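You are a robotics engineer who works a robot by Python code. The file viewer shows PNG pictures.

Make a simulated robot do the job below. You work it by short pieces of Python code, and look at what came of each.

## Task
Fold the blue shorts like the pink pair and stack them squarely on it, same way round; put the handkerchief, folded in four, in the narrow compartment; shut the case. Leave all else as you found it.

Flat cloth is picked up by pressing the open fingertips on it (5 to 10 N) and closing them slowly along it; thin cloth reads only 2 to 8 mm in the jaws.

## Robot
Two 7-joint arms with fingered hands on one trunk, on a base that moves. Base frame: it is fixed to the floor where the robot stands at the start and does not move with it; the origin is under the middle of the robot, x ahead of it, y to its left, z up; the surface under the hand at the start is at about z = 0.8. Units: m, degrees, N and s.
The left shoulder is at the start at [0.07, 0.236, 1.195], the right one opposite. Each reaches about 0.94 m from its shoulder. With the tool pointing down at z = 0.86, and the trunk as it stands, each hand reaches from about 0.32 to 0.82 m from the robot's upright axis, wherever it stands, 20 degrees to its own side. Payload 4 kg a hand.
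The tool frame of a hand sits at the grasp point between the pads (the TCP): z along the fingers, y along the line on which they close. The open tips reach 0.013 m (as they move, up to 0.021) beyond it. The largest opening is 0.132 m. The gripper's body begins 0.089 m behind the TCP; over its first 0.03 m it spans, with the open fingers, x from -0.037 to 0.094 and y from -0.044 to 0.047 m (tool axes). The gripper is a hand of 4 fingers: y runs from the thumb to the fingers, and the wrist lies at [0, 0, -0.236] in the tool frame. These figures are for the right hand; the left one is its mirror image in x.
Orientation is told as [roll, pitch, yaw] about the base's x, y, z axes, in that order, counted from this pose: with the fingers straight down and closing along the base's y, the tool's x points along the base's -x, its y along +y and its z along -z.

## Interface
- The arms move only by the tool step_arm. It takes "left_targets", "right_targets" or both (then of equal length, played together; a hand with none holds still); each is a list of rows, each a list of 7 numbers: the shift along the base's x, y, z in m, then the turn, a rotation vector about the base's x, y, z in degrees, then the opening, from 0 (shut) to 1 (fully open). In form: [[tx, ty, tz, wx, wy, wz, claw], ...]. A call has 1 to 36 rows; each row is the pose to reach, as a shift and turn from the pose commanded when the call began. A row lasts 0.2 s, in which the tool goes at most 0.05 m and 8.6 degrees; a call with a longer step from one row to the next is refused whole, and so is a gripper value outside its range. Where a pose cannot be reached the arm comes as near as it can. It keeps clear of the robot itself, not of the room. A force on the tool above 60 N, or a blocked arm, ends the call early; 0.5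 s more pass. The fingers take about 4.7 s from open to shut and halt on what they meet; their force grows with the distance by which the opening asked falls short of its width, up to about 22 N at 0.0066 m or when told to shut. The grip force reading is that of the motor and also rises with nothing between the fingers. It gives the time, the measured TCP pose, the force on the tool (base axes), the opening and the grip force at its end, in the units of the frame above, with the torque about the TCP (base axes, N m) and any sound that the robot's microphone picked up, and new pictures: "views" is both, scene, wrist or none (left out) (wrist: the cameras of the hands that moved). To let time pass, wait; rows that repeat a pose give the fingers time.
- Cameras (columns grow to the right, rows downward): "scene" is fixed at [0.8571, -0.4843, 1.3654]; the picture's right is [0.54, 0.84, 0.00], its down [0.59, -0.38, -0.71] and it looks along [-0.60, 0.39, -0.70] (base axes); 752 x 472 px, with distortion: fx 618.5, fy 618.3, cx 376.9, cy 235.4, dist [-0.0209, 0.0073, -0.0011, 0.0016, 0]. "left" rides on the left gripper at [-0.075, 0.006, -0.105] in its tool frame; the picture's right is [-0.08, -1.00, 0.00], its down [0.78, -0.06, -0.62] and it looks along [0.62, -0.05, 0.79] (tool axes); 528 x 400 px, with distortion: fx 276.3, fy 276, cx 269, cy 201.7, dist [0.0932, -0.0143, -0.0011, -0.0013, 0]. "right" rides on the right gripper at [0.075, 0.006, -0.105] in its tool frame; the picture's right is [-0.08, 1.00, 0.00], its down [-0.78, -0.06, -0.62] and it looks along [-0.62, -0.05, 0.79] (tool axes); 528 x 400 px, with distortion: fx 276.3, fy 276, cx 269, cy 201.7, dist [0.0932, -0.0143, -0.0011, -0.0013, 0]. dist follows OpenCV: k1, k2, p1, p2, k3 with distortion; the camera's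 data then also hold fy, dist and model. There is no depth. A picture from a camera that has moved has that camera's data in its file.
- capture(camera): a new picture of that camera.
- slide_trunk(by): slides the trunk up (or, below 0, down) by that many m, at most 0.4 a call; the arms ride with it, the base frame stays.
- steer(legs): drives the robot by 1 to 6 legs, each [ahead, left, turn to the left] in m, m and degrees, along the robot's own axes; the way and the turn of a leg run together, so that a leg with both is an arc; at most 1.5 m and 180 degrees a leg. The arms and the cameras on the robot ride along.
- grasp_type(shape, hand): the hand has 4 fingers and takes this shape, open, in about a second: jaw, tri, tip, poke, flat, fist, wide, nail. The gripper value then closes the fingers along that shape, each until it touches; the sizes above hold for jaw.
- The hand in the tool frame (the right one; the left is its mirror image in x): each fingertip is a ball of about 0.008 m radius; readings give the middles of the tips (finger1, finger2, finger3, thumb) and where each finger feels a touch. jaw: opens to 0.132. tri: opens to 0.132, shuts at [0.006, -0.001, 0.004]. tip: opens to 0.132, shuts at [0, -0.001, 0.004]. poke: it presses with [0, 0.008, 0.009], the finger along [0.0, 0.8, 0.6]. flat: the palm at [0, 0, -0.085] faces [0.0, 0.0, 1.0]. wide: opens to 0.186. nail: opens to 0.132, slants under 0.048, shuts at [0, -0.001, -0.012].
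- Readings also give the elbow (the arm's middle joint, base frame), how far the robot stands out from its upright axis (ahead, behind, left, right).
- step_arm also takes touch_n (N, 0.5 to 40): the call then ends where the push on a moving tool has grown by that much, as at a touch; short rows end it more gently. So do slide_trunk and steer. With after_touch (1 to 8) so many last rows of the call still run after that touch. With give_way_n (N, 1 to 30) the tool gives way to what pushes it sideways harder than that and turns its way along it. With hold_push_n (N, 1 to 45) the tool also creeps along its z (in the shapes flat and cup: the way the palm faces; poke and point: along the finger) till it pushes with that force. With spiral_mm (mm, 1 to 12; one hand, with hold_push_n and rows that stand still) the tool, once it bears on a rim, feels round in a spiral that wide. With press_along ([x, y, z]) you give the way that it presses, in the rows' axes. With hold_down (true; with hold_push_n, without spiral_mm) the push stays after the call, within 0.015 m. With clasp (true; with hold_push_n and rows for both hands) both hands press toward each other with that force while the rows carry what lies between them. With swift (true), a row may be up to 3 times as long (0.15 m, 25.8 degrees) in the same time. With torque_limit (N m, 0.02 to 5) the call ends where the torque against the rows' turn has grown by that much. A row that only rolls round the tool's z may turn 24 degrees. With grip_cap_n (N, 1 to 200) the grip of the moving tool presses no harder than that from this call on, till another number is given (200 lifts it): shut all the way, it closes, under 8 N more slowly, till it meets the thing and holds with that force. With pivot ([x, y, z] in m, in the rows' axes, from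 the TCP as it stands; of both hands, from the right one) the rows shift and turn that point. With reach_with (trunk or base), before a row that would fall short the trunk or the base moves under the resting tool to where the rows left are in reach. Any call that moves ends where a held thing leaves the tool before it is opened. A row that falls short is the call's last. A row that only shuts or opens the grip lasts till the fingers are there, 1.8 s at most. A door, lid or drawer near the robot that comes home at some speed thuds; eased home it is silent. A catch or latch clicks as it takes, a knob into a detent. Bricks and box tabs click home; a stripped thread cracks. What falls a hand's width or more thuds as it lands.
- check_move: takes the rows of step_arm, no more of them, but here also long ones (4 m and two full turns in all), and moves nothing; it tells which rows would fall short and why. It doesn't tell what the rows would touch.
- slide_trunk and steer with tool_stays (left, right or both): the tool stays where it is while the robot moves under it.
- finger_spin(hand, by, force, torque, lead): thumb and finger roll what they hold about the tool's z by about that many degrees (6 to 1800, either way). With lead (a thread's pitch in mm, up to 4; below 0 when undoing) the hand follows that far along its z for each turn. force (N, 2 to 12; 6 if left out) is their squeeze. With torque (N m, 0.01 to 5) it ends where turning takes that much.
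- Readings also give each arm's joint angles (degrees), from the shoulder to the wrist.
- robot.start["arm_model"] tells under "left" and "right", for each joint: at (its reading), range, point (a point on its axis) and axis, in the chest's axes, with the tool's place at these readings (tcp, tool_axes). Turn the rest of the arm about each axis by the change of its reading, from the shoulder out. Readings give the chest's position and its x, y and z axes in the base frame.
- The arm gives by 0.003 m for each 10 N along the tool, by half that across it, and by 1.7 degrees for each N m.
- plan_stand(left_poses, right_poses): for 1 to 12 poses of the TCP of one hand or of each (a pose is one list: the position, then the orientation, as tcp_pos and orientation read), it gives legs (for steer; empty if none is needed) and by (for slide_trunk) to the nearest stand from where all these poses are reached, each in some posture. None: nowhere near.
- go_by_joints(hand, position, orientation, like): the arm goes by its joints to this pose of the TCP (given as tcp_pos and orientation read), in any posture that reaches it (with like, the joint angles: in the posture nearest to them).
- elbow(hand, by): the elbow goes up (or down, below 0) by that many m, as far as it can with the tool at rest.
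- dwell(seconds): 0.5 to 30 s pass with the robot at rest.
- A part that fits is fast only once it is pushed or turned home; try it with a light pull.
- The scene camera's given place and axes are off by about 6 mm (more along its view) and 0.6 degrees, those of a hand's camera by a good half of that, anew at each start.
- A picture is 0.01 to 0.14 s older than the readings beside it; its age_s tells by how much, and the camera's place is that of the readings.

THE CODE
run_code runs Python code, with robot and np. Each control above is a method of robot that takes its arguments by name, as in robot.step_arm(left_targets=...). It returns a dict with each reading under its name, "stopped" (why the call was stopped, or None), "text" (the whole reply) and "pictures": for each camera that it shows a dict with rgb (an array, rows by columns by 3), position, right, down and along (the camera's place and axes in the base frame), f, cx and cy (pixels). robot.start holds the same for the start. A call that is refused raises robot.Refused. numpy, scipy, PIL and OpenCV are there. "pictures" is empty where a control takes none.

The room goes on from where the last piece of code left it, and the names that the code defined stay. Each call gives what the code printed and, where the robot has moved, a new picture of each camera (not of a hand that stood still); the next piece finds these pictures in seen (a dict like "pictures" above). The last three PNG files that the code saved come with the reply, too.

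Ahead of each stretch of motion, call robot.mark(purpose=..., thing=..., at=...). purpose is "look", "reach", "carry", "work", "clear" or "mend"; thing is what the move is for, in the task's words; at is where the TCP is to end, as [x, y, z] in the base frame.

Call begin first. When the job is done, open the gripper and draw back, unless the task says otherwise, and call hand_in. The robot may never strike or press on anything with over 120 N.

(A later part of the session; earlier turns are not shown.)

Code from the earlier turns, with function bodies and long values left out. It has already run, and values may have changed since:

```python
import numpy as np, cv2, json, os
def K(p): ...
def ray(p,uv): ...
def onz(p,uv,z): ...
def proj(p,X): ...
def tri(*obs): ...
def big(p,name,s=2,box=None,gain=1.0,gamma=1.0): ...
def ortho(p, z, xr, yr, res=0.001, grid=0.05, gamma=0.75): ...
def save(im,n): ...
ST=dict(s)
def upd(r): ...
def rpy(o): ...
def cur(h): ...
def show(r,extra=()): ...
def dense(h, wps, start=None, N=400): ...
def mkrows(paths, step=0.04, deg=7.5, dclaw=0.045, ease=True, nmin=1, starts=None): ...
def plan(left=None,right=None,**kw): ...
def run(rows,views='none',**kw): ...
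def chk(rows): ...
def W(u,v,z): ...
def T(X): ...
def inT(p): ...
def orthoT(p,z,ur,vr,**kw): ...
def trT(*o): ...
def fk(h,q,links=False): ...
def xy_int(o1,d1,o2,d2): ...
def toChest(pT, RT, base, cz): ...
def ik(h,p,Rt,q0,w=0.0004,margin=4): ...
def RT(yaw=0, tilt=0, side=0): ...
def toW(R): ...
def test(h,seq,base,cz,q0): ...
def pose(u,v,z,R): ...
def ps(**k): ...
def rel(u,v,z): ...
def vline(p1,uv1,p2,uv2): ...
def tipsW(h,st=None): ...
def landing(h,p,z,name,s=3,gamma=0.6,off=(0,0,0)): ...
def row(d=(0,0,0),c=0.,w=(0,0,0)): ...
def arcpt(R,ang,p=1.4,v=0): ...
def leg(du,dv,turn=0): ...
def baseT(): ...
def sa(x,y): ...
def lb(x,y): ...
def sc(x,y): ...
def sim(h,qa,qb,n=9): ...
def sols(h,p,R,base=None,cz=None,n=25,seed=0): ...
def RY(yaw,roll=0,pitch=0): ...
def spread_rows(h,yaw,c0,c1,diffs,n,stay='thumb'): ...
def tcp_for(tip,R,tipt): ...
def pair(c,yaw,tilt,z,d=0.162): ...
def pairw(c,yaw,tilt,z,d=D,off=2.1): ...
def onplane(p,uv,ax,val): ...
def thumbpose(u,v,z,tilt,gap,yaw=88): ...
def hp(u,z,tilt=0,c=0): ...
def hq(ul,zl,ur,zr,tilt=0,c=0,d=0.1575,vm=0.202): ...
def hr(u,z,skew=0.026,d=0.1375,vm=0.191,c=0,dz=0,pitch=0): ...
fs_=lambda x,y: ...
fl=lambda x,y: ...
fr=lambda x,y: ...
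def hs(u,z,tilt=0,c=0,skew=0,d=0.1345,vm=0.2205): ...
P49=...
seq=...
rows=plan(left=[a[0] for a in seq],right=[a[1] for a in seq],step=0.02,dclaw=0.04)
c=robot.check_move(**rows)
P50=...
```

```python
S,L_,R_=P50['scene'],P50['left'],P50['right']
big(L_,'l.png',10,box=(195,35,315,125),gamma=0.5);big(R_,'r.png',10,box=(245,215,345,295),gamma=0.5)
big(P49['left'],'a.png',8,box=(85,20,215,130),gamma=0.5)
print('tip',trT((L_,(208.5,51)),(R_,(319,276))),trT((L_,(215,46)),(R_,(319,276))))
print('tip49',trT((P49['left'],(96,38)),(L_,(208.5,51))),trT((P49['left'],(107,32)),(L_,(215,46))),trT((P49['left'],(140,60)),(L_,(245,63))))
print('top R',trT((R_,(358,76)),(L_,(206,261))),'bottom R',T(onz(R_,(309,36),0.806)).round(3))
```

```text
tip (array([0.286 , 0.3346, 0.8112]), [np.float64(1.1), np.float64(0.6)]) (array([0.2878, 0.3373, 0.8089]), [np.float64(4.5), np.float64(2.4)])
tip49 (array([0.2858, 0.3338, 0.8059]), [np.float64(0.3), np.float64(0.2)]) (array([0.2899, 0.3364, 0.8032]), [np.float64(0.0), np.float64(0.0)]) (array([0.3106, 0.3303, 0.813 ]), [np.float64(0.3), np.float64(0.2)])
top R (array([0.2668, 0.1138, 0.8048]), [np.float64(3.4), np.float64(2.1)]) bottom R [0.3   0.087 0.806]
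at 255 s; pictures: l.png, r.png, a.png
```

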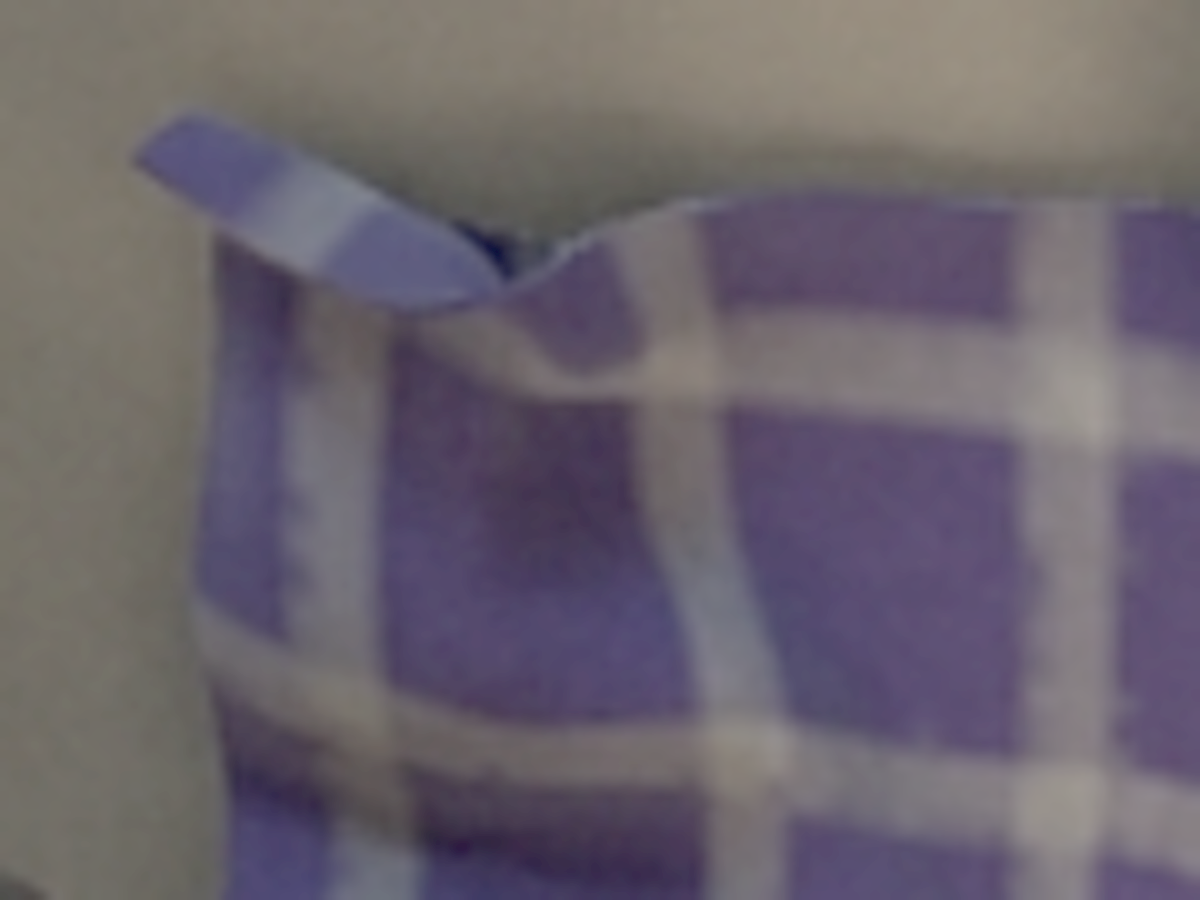

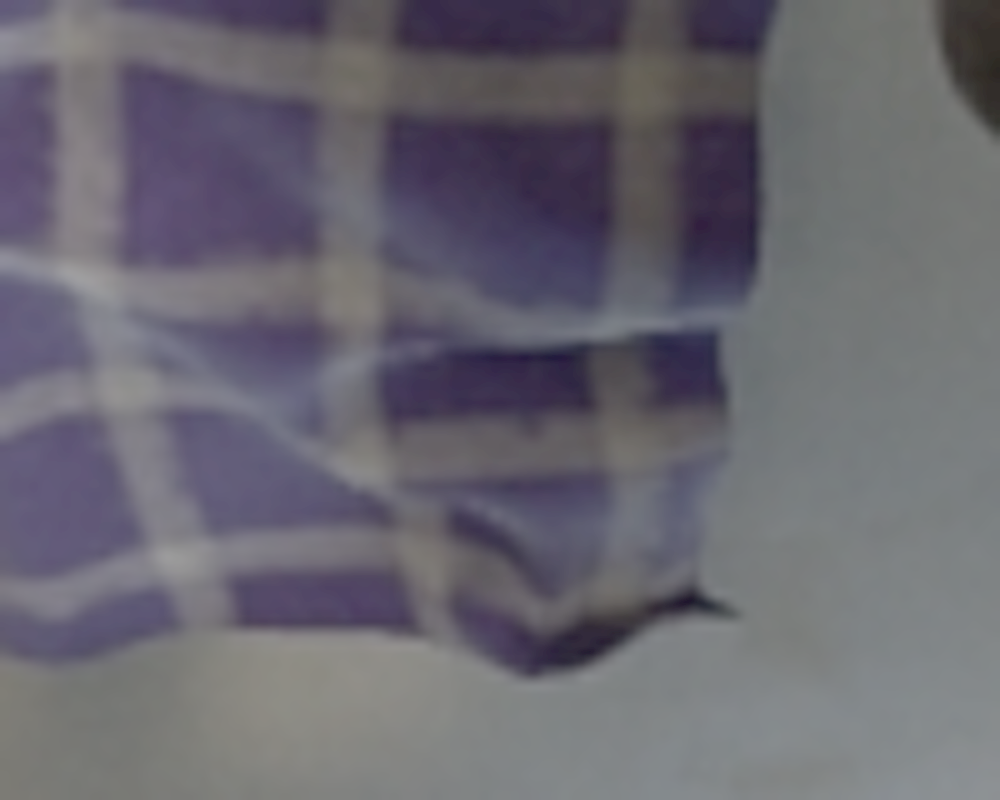

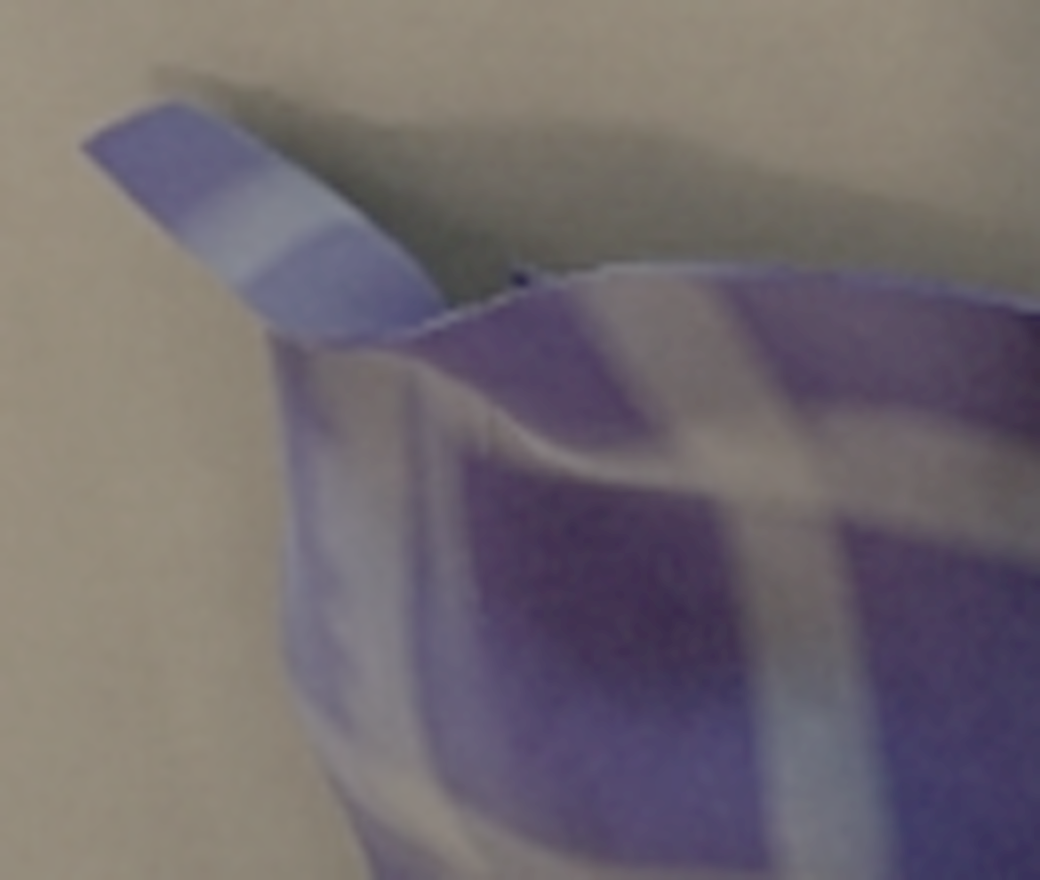

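```python
RL=toW(RY(175,1.3));RR_=toW(RY(-6,1.3));c0=0.345
rows=plan(left=[(W(0.312,0.305,0.89),toW(RY(132,1)),0.42),(W(0.296,0.295,0.85),RL,c0),(W(0.296,0.295,0.825),RL,c0)],
          right=[(W(0.30,0.135,0.89),toW(RY(42,1)),0.42),(W(0.280,0.151,0.85),RR_,c0),(W(0.280,0.151,0.825),RR_,c0)],step=0.02,deg=7.5,dclaw=0.04)
c=robot.check_move(**rows);print(c['text'][:300]);print(len(rows['left_targets']))
if 'every row is in reach' in c['text']:
    robot.mark(purpose='mend',thing='handkerchief',at=list(W(0.296,0.295,0.815)))
    r=run(rows,views='both');show(r);P51=r['pictures']
    landing('left',P51['left'],0.805,'l.png',s=2,gamma=0.5);landing('right',P51['right'],0.805,'r.png',s=2,gamma=0.5)
    big(P51['scene'],'s.png',5,box=(460,0,700,200),gamma=0.55)
```

```text
every row is in reach
left fingertips at the last pose, as now bent (base frame): [[0.222, 0.3, 0.82], [0.244, 0.302, 0.821], [0.267, 0.304, 0.821], [0.237, 0.383, 0.82]]
right fingertips at the last pose, as now bent (base frame): [[0.224, 0.235, 0.821], [0.247, 0.237, 0.821], [0.27, 0.239, 0.821],
16
t 259.8 stopped: None
left tcp_pos=[0.2411, 0.342, 0.825] orientation=[1.1, -0.1, -175.1] force=[0.3, -0.1, -0.1] finger_gap=0.0455 grasp_force=0.1 joint angles=[99.0, 23.2, -113.3, 95.8, -68.7, 6.8, 54.7] elbow=[0.0279, 0.5131, 1.235]
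right tcp_pos=[0.2491, 0.1977, 0.8248] orientation=[1.2, 0.0, 4.0] force=[-0.5, 0.4, 0.5] finger_gap=0.046 grasp_force=0.1 joint angles=[98.1, 14.8, -110.6, 100.8, -69.1, 3.7, 103.7] elbow=[0.2842, -0.0758, 1.2329]
base [-0.21, 0.0403, 22.3] chest [-0.2047, 0.0438, 1.1956]
left joints allow a turn about the tool's z of [240.0, -120.0]
right joints allow a turn about the tool's z of [70.0, -290.0]
at 260 s; pictures: scene, right, left, l.png, r.png, s.png
```

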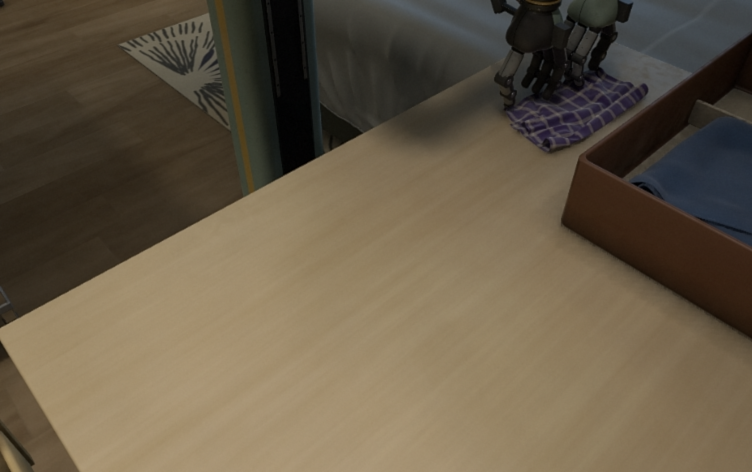

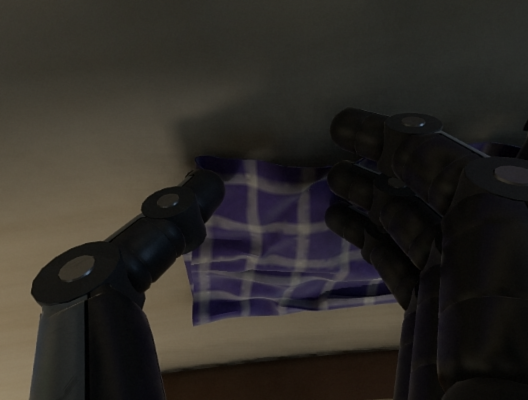

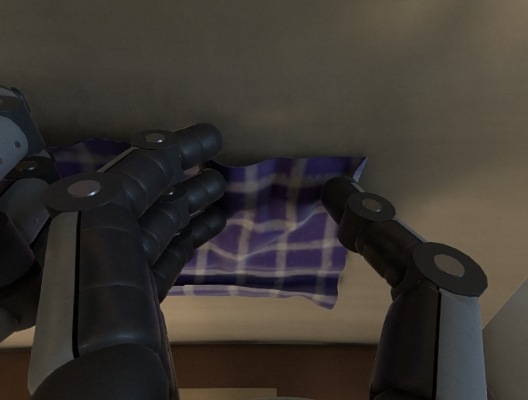

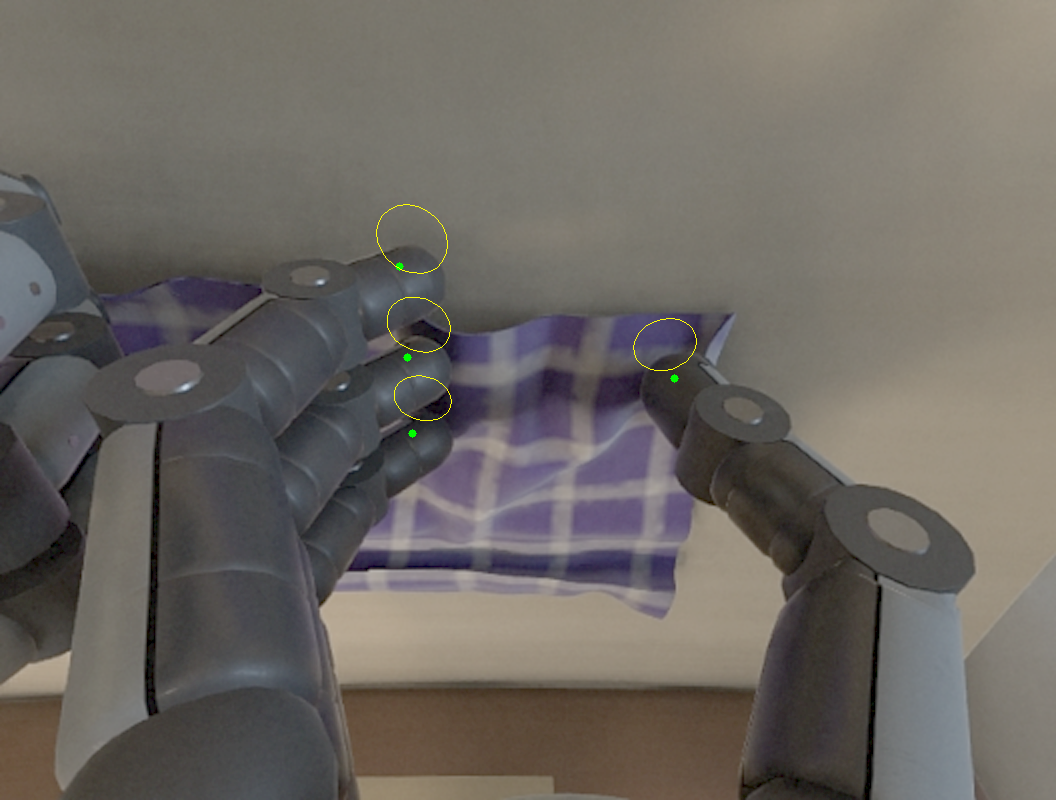

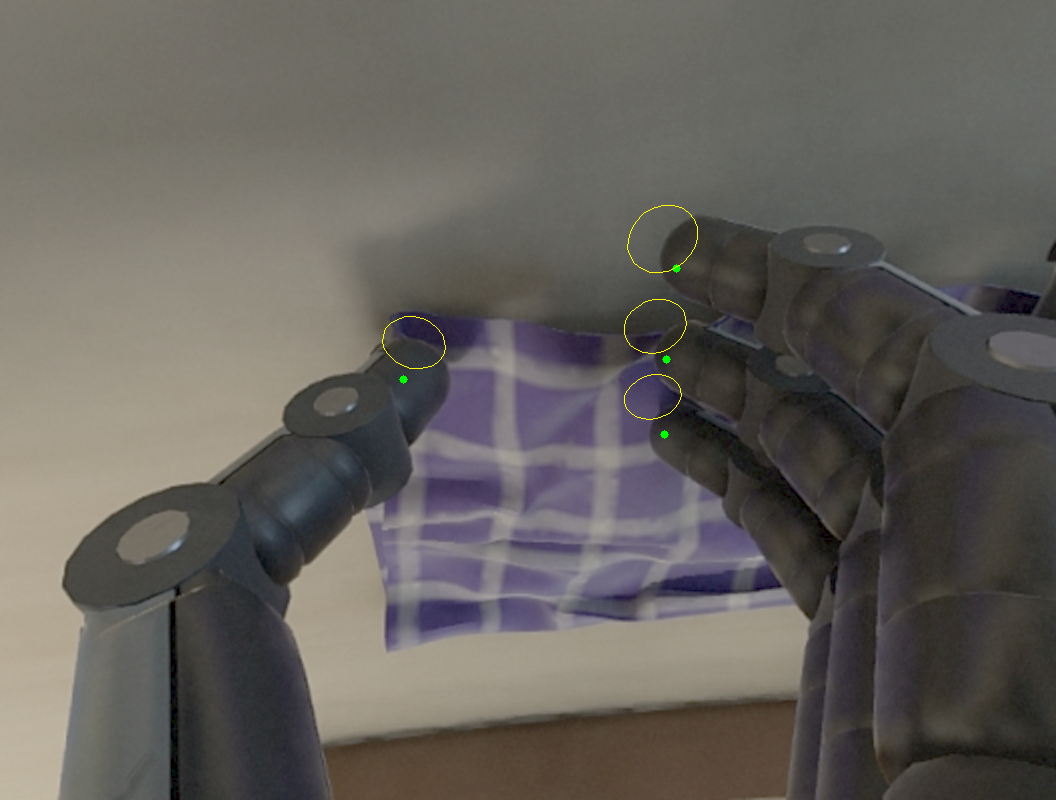

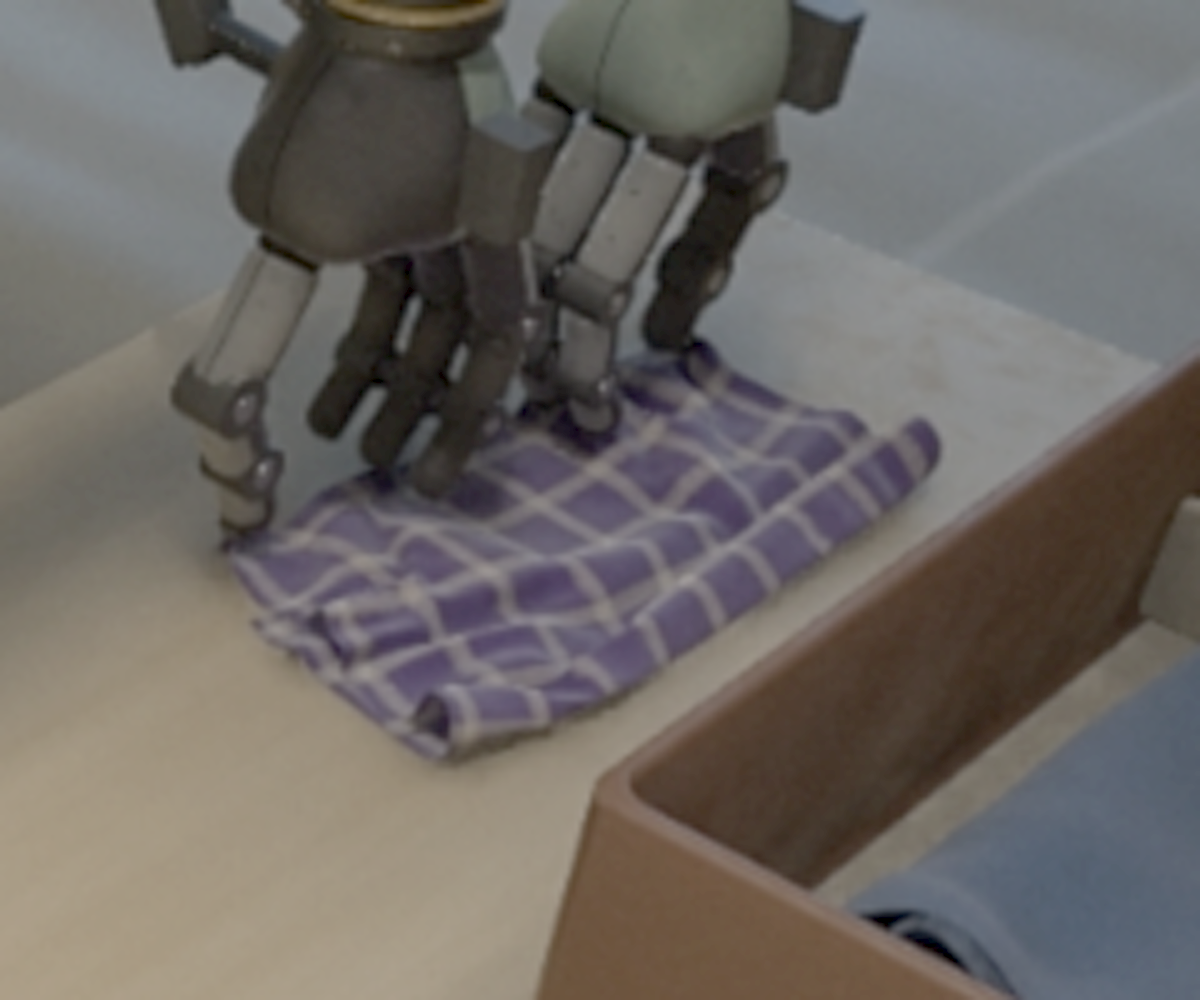

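```python
rl=[row((0.003,0,-0.004),c0),row((0.0035,0,-0.008),c0)]+[row((0.0035,0,-0.0095),c0)]*3
rr=[row((0.004,0.002,-0.004),c0),row((0.005,0.002,-0.008),c0)]+[row((0.005,0.002,-0.0095),c0)]*3
r=run({'left_targets':rl,'right_targets':rr},hold_push_n=6);show(r)
if min(r['left_force'][2],r['right_force'][2])>4:
    fs=list(np.linspace(0,1,11)[1:])+[1,1]
    rl=[row((0,-0.003*f,0),c0*(1-f)) for f in fs];rr=[row((0,0.003*f,0),c0*(1-f)) for f in fs]
    r=run({'left_targets':rl,'right_targets':rr},hold_push_n=6,grip_cap_n=10,views='both');show(r);P52=r['pictures']
    big(P52['scene'],'s.png',5,box=(460,0,700,200),gamma=0.55);big(P52['left'],'l.png',2,gamma=0.5);big(P52['right'],'r.png',2,gamma=0.5)
```

```text
t 260.9 stopped: None
left tcp_pos=[0.2448, 0.3423, 0.8161] orientation=[0.8, 0.0, -175.0] force=[-1.8, 0.1, 7.7] finger_gap=0.0458 grasp_force=0.0 joint angles=[97.9, 22.3, -113.7, 93.9, -68.2, 6.3, 53.9] elbow=[0.032, 0.509, 1.2289]
right tcp_pos=[0.253, 0.2005, 0.8159] orientation=[0.9, -0.2, 4.1] force=[-1.1, 0.1, 9.1] finger_gap=0.0464 grasp_force=0.0 joint angles=[97.0, 13.9, -111.3, 98.5, -68.8, 3.4, 102.4] elbow=[0.283, -0.0698, 1.227]
base [-0.2101, 0.0403, 22.3] chest [-0.2065, 0.0428, 1.1958]
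left_mean force [-1.7, 0.24, 10.35]
right_mean force [-0.86, -0.27, 11.31]
left joints allow a turn about the tool's z of [240.0, -120.0]
right joints allow a turn about the tool's z of [70.0, -290.0]
t 264.9 stopped: None
left tcp_pos=[0.2463, 0.3369, 0.8154] orientation=[1.6, 0.3, -175.4] force=[0.5, -4.8, 6.6] finger_gap=0.0088 grasp_force=10.5 joint angles=[97.6, 22.4, -113.4, 94.2, -67.6, 6.1, 53.8] elbow=[0.0321, 0.509, 1.2279]
right tcp_pos=[0.2527, 0.2047, 0.814] orientation=[1.6, -0.3, 4.3] force=[-1.6, 3.5, 6.4] finger_gap=0.01 grasp_force=10.3 joint angles=[96.7, 13.8, -111.1, 98.4, -68.3, 2.9, 102.2] elbow=[0.283, -0.069, 1.225]
base [-0.21, 0.0403, 22.3] chest [-0.206, 0.0427, 1.1958]
left_mean force [0.48, -4.66, 6.74]
right_mean force [-1.45, 3.5, 5.65]
left joints allow a turn about the tool's z of [240.0, -120.0]
right joints allow a turn about the tool's z of [70.0, -290.0]
at 265 s; pictures: scene, right, left, s.png, l.png, r.png
```

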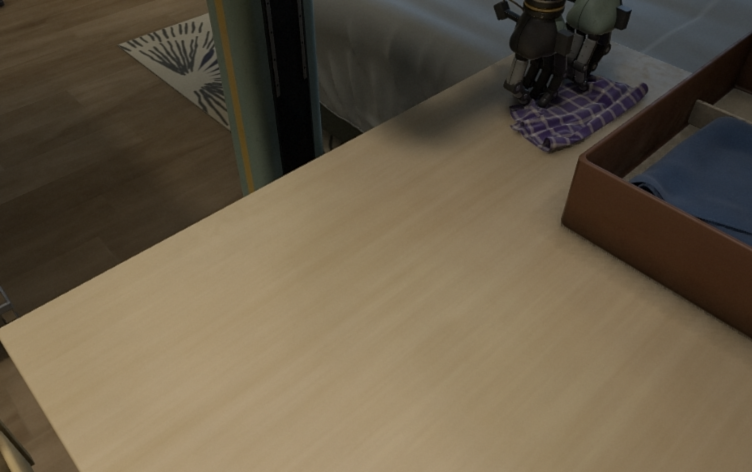

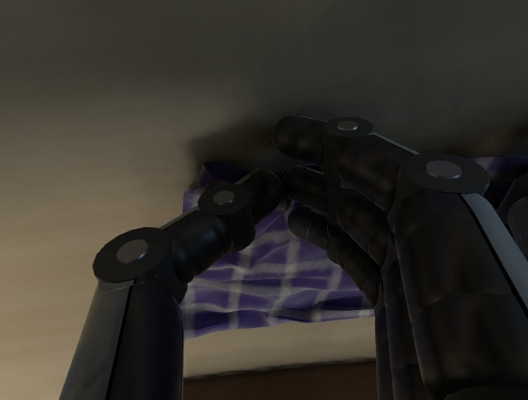

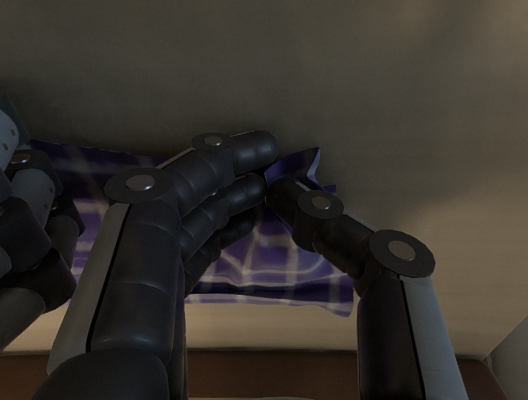

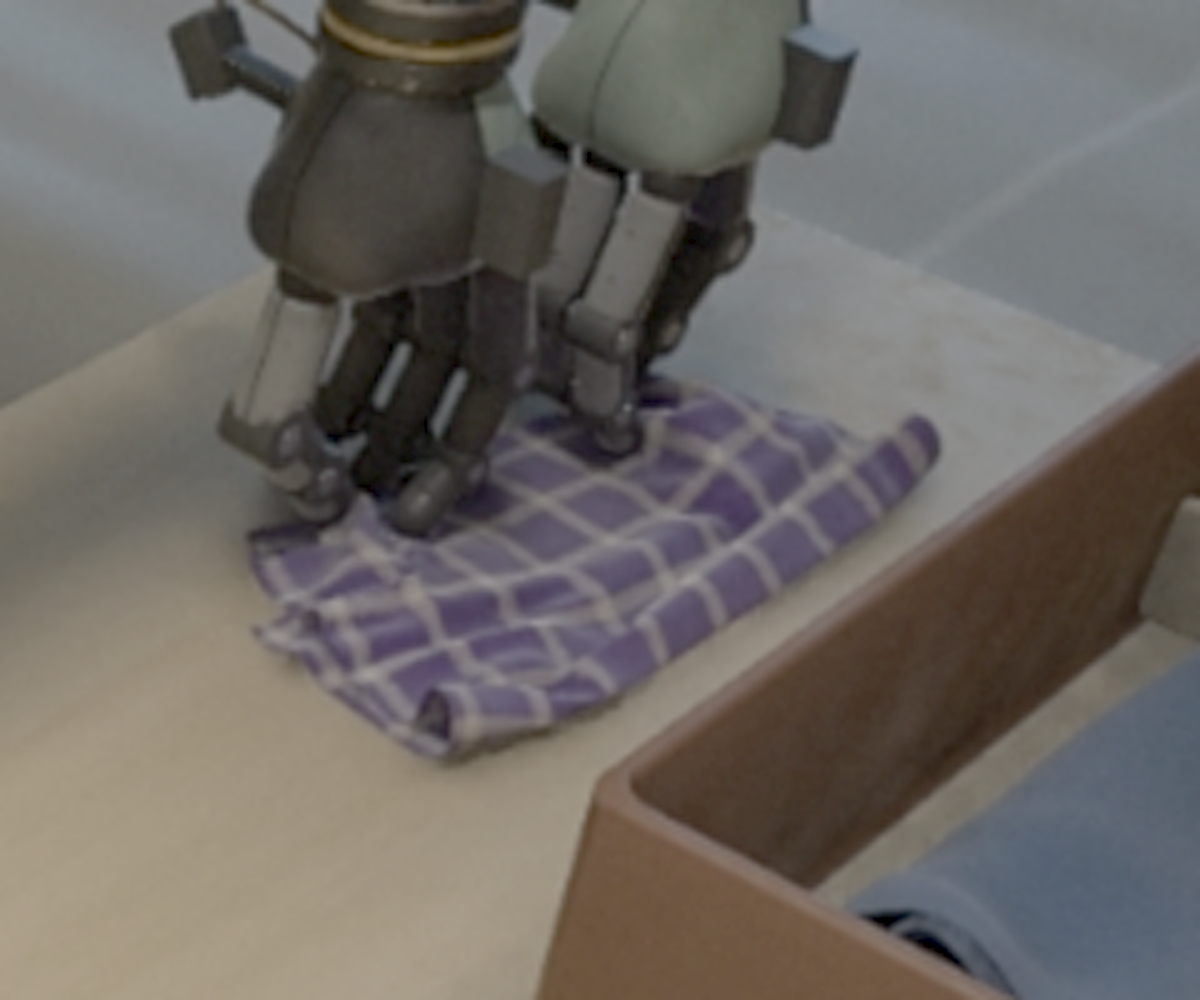

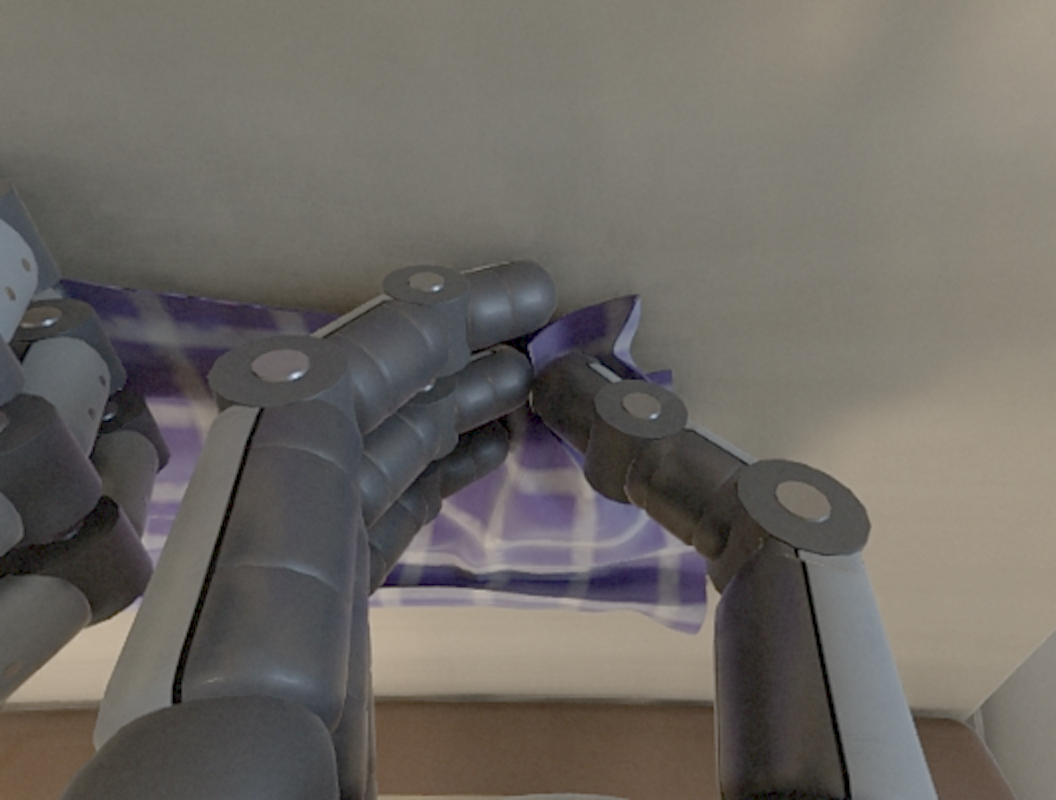

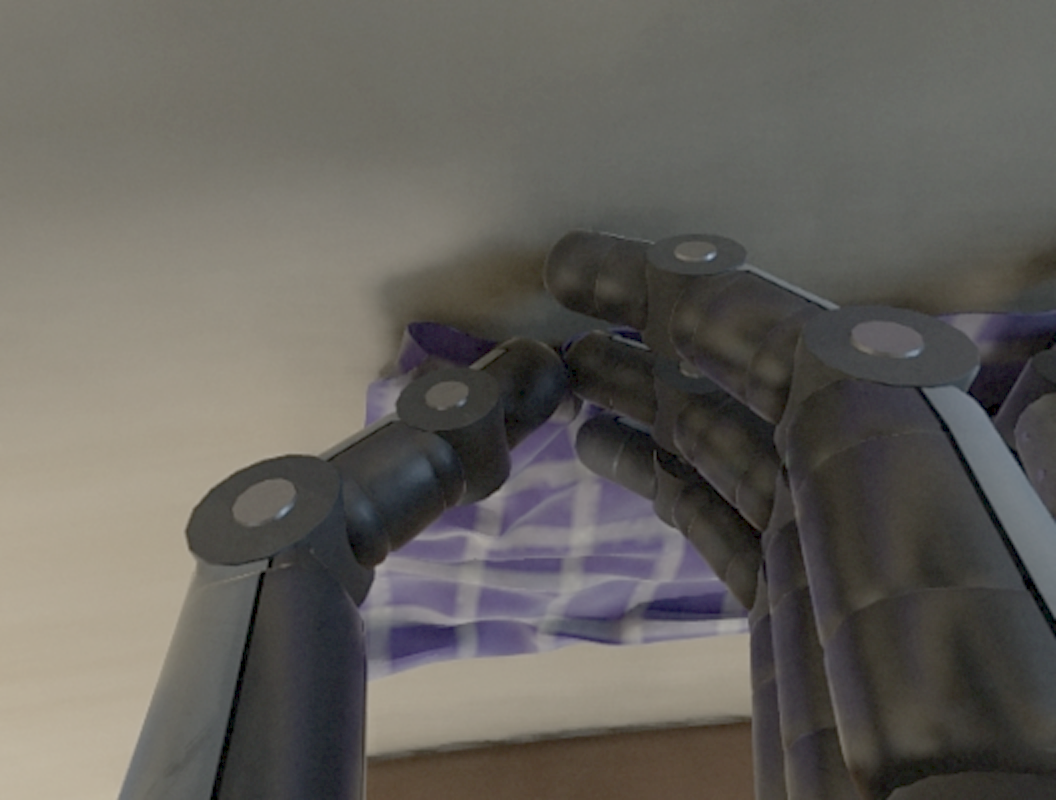

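```python
r=run({'left_targets':[row((0,-0.001,0.0005),0)]*4,'right_targets':[row((0,0.001,0.0005),0)]*4},hold_push_n=3,grip_cap_n=16);show(r)
dz=np.cumsum([0.003,0.006,0.009,0.011,0.008,0.004])
rl=[row((0.5*z,0,z),0) for z in dz]
r=run({'left_targets':rl,'right_targets':rl},views='both');show(r);P53=r['pictures']
big(P53['scene'],'s.png',5,box=(460,0,700,200),gamma=0.55);big(P53['left'],'l.png',2,gamma=0.5);big(P53['right'],'r.png',2,gamma=0.5)
```

```text
t 266.2 stopped: None
left tcp_pos=[0.2458, 0.339, 0.8159] orientation=[1.2, -0.1, -175.0] force=[1.0, -0.4, 2.9] finger_gap=0.002 grasp_force=15.5 joint angles=[97.8, 22.2, -113.4, 94.0, -68.2, 6.3, 54.1] elbow=[0.0331, 0.5082, 1.2289]
right tcp_pos=[0.2527, 0.204, 0.8147] orientation=[1.3, -0.1, 4.1] force=[-0.7, -0.5, 5.2] finger_gap=0.0039 grasp_force=16.0 joint angles=[96.7, 13.7, -111.0, 98.3, -68.6, 3.2, 102.4] elbow=[0.283, -0.069, 1.225]
base [-0.21, 0.0404, 22.3] chest [-0.2054, 0.0432, 1.1956]
left_mean force [0.84, -0.98, 3.85]
right_mean force [-0.72, 0.1, 4.1]
left joints allow a turn about the tool's z of [240.0, -120.0]
right joints allow a turn about the tool's z of [70.0, -290.0]
t 267.6 stopped: stopped in row 5 (left hand): the held thing left the tool; the commanded pose is now the measured one
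left tcp_pos=[0.2613, 0.3408, 0.848] orientation=[1.2, -0.1, -175.1] force=[0.3, -0.7, -0.5] finger_gap=0.0 grasp_force=16.1 joint angles=[100.5, 21.2, -111.7, 91.6, -70.9, 9.9, 52.7] elbow=[0.035, 0.5031, 1.2449]
right tcp_pos=[0.2697, 0.207, 0.8463] orientation=[1.3, 0.0, 4.0] force=[-0.5, 0.5, 0.2] finger_gap=0.0 grasp_force=16.3 joint angles=[99.6, 14.4, -109.2, 96.8, -71.0, 6.8, 100.5] elbow=[0.2821, -0.073, 1.243]
base [-0.21, 0.0404, 22.3] chest [-0.2047, 0.0432, 1.1954]
left joints allow a turn about the tool's z of [240.0, -120.0]
right joints allow a turn about the tool's z of [70.0, -290.0]
stopped in row 5 (left hand) the held thing left the tool; the commanded pose is now the measured one
at 268 s; pictures: scene, right, left, s.png, l.png, r.png
```

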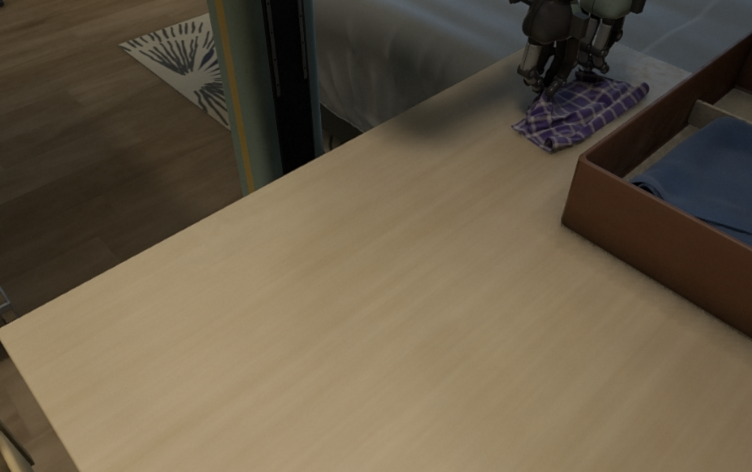

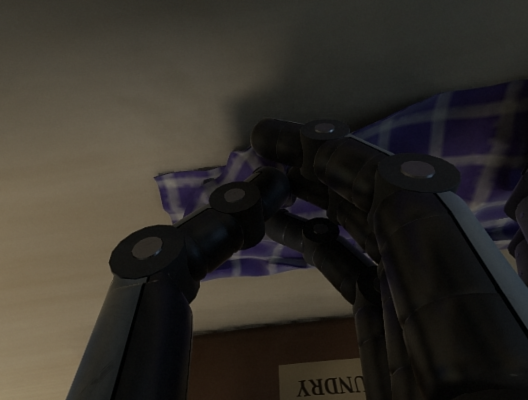

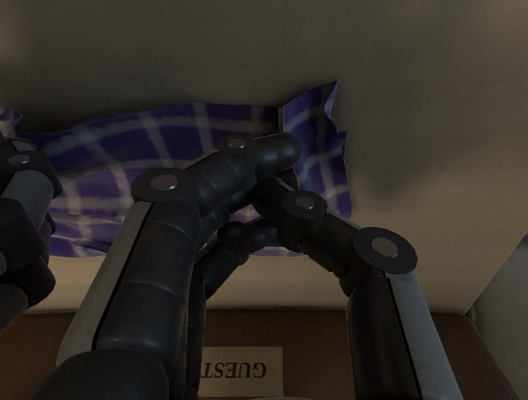

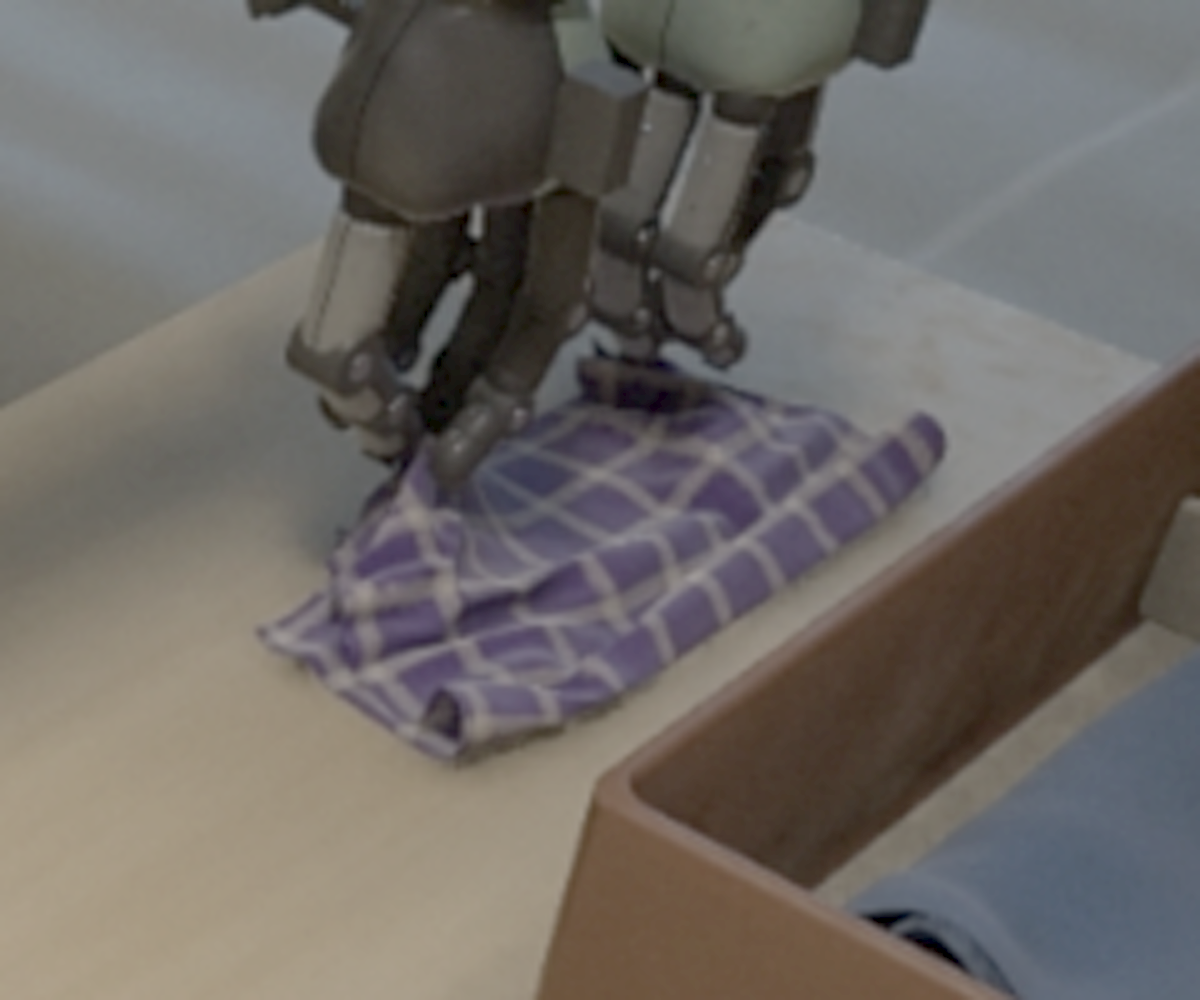

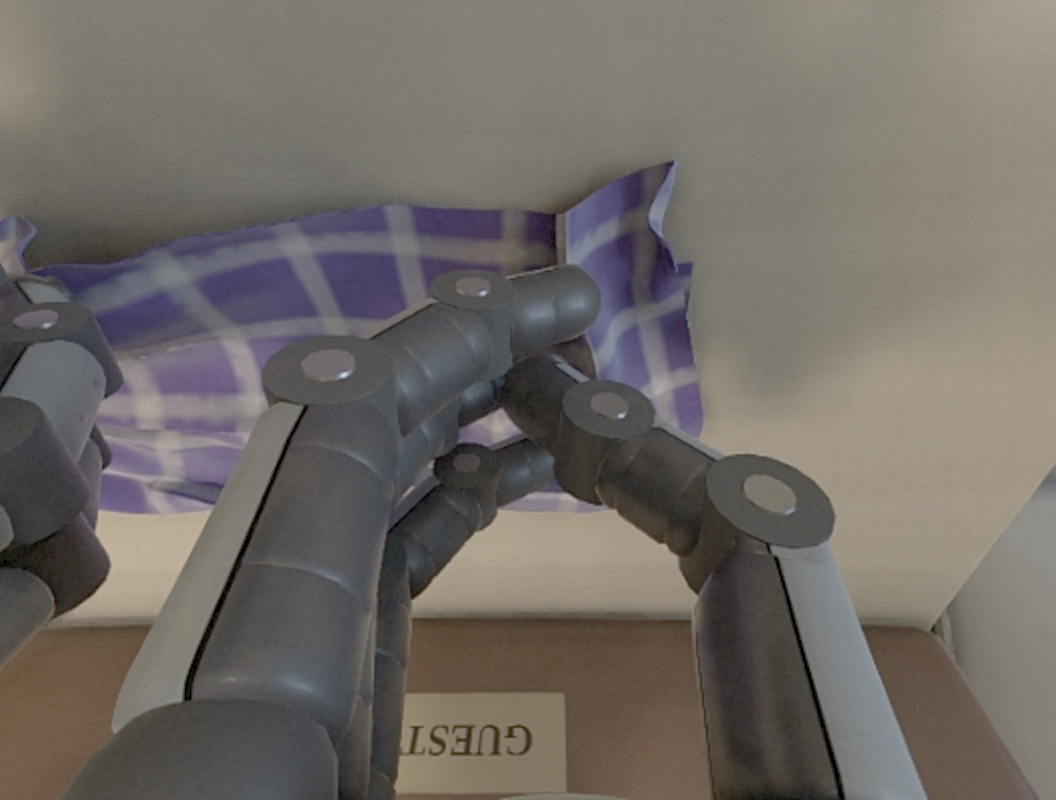

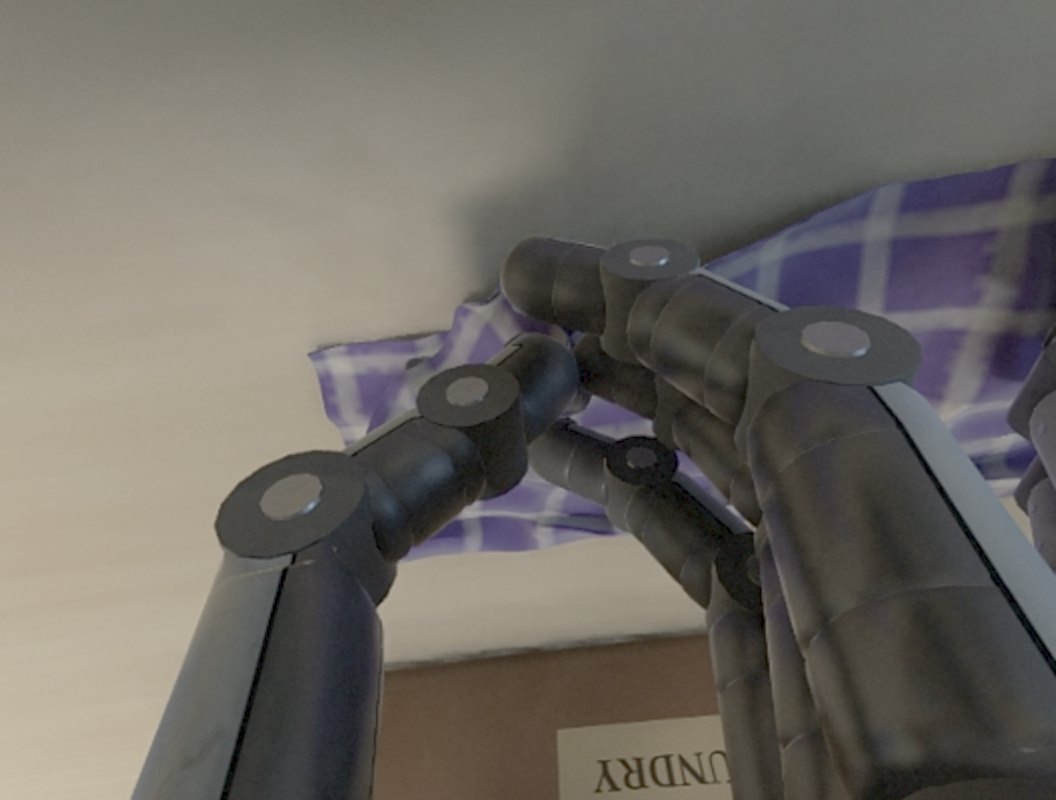

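```python
S,L_,R_=P53['scene'],P53['left'],P53['right']
print('bottom R corner',T(onz(R_,(154,176.5),0.806)).round(3),'edge',T(onz(R_,(220,166),0.805)).round(3))
print('top L corner',T(onz(L_,(337,81),0.808)).round(3),'bottom L',T(onz(L_,(346,132),0.805)).round(3),'ridge',T(onz(L_,(280,107),0.818)).round(3),'edge',T(onz(L_,(195,102),0.808)).round(3))
print('top R corner',trT((R_,(233,152)),(L_,(8,109))))
for h in('left','right'):print(T(ST[h+'_tcp_pos']).round(3))
big(R_,'r.png',7,box=(140,100,340,240),gamma=0.45);big(S,'s.png',12,box=(505,60,620,160),gamma=0.45)
```

```text
bottom R corner [0.307 0.086 0.806] edge [0.308 0.127 0.805]
top L corner [0.28  0.322 0.808] bottom L [0.307 0.332 0.805] ridge [0.288 0.295 0.818] edge [0.29  0.251 0.808]
top R corner (array([0.3071, 0.1333, 0.7842]), [np.float64(4.4), np.float64(5.0)])
[0.317 0.29  0.848]
[0.302 0.157 0.846]
at 268 s; pictures: r.png, s.png
```

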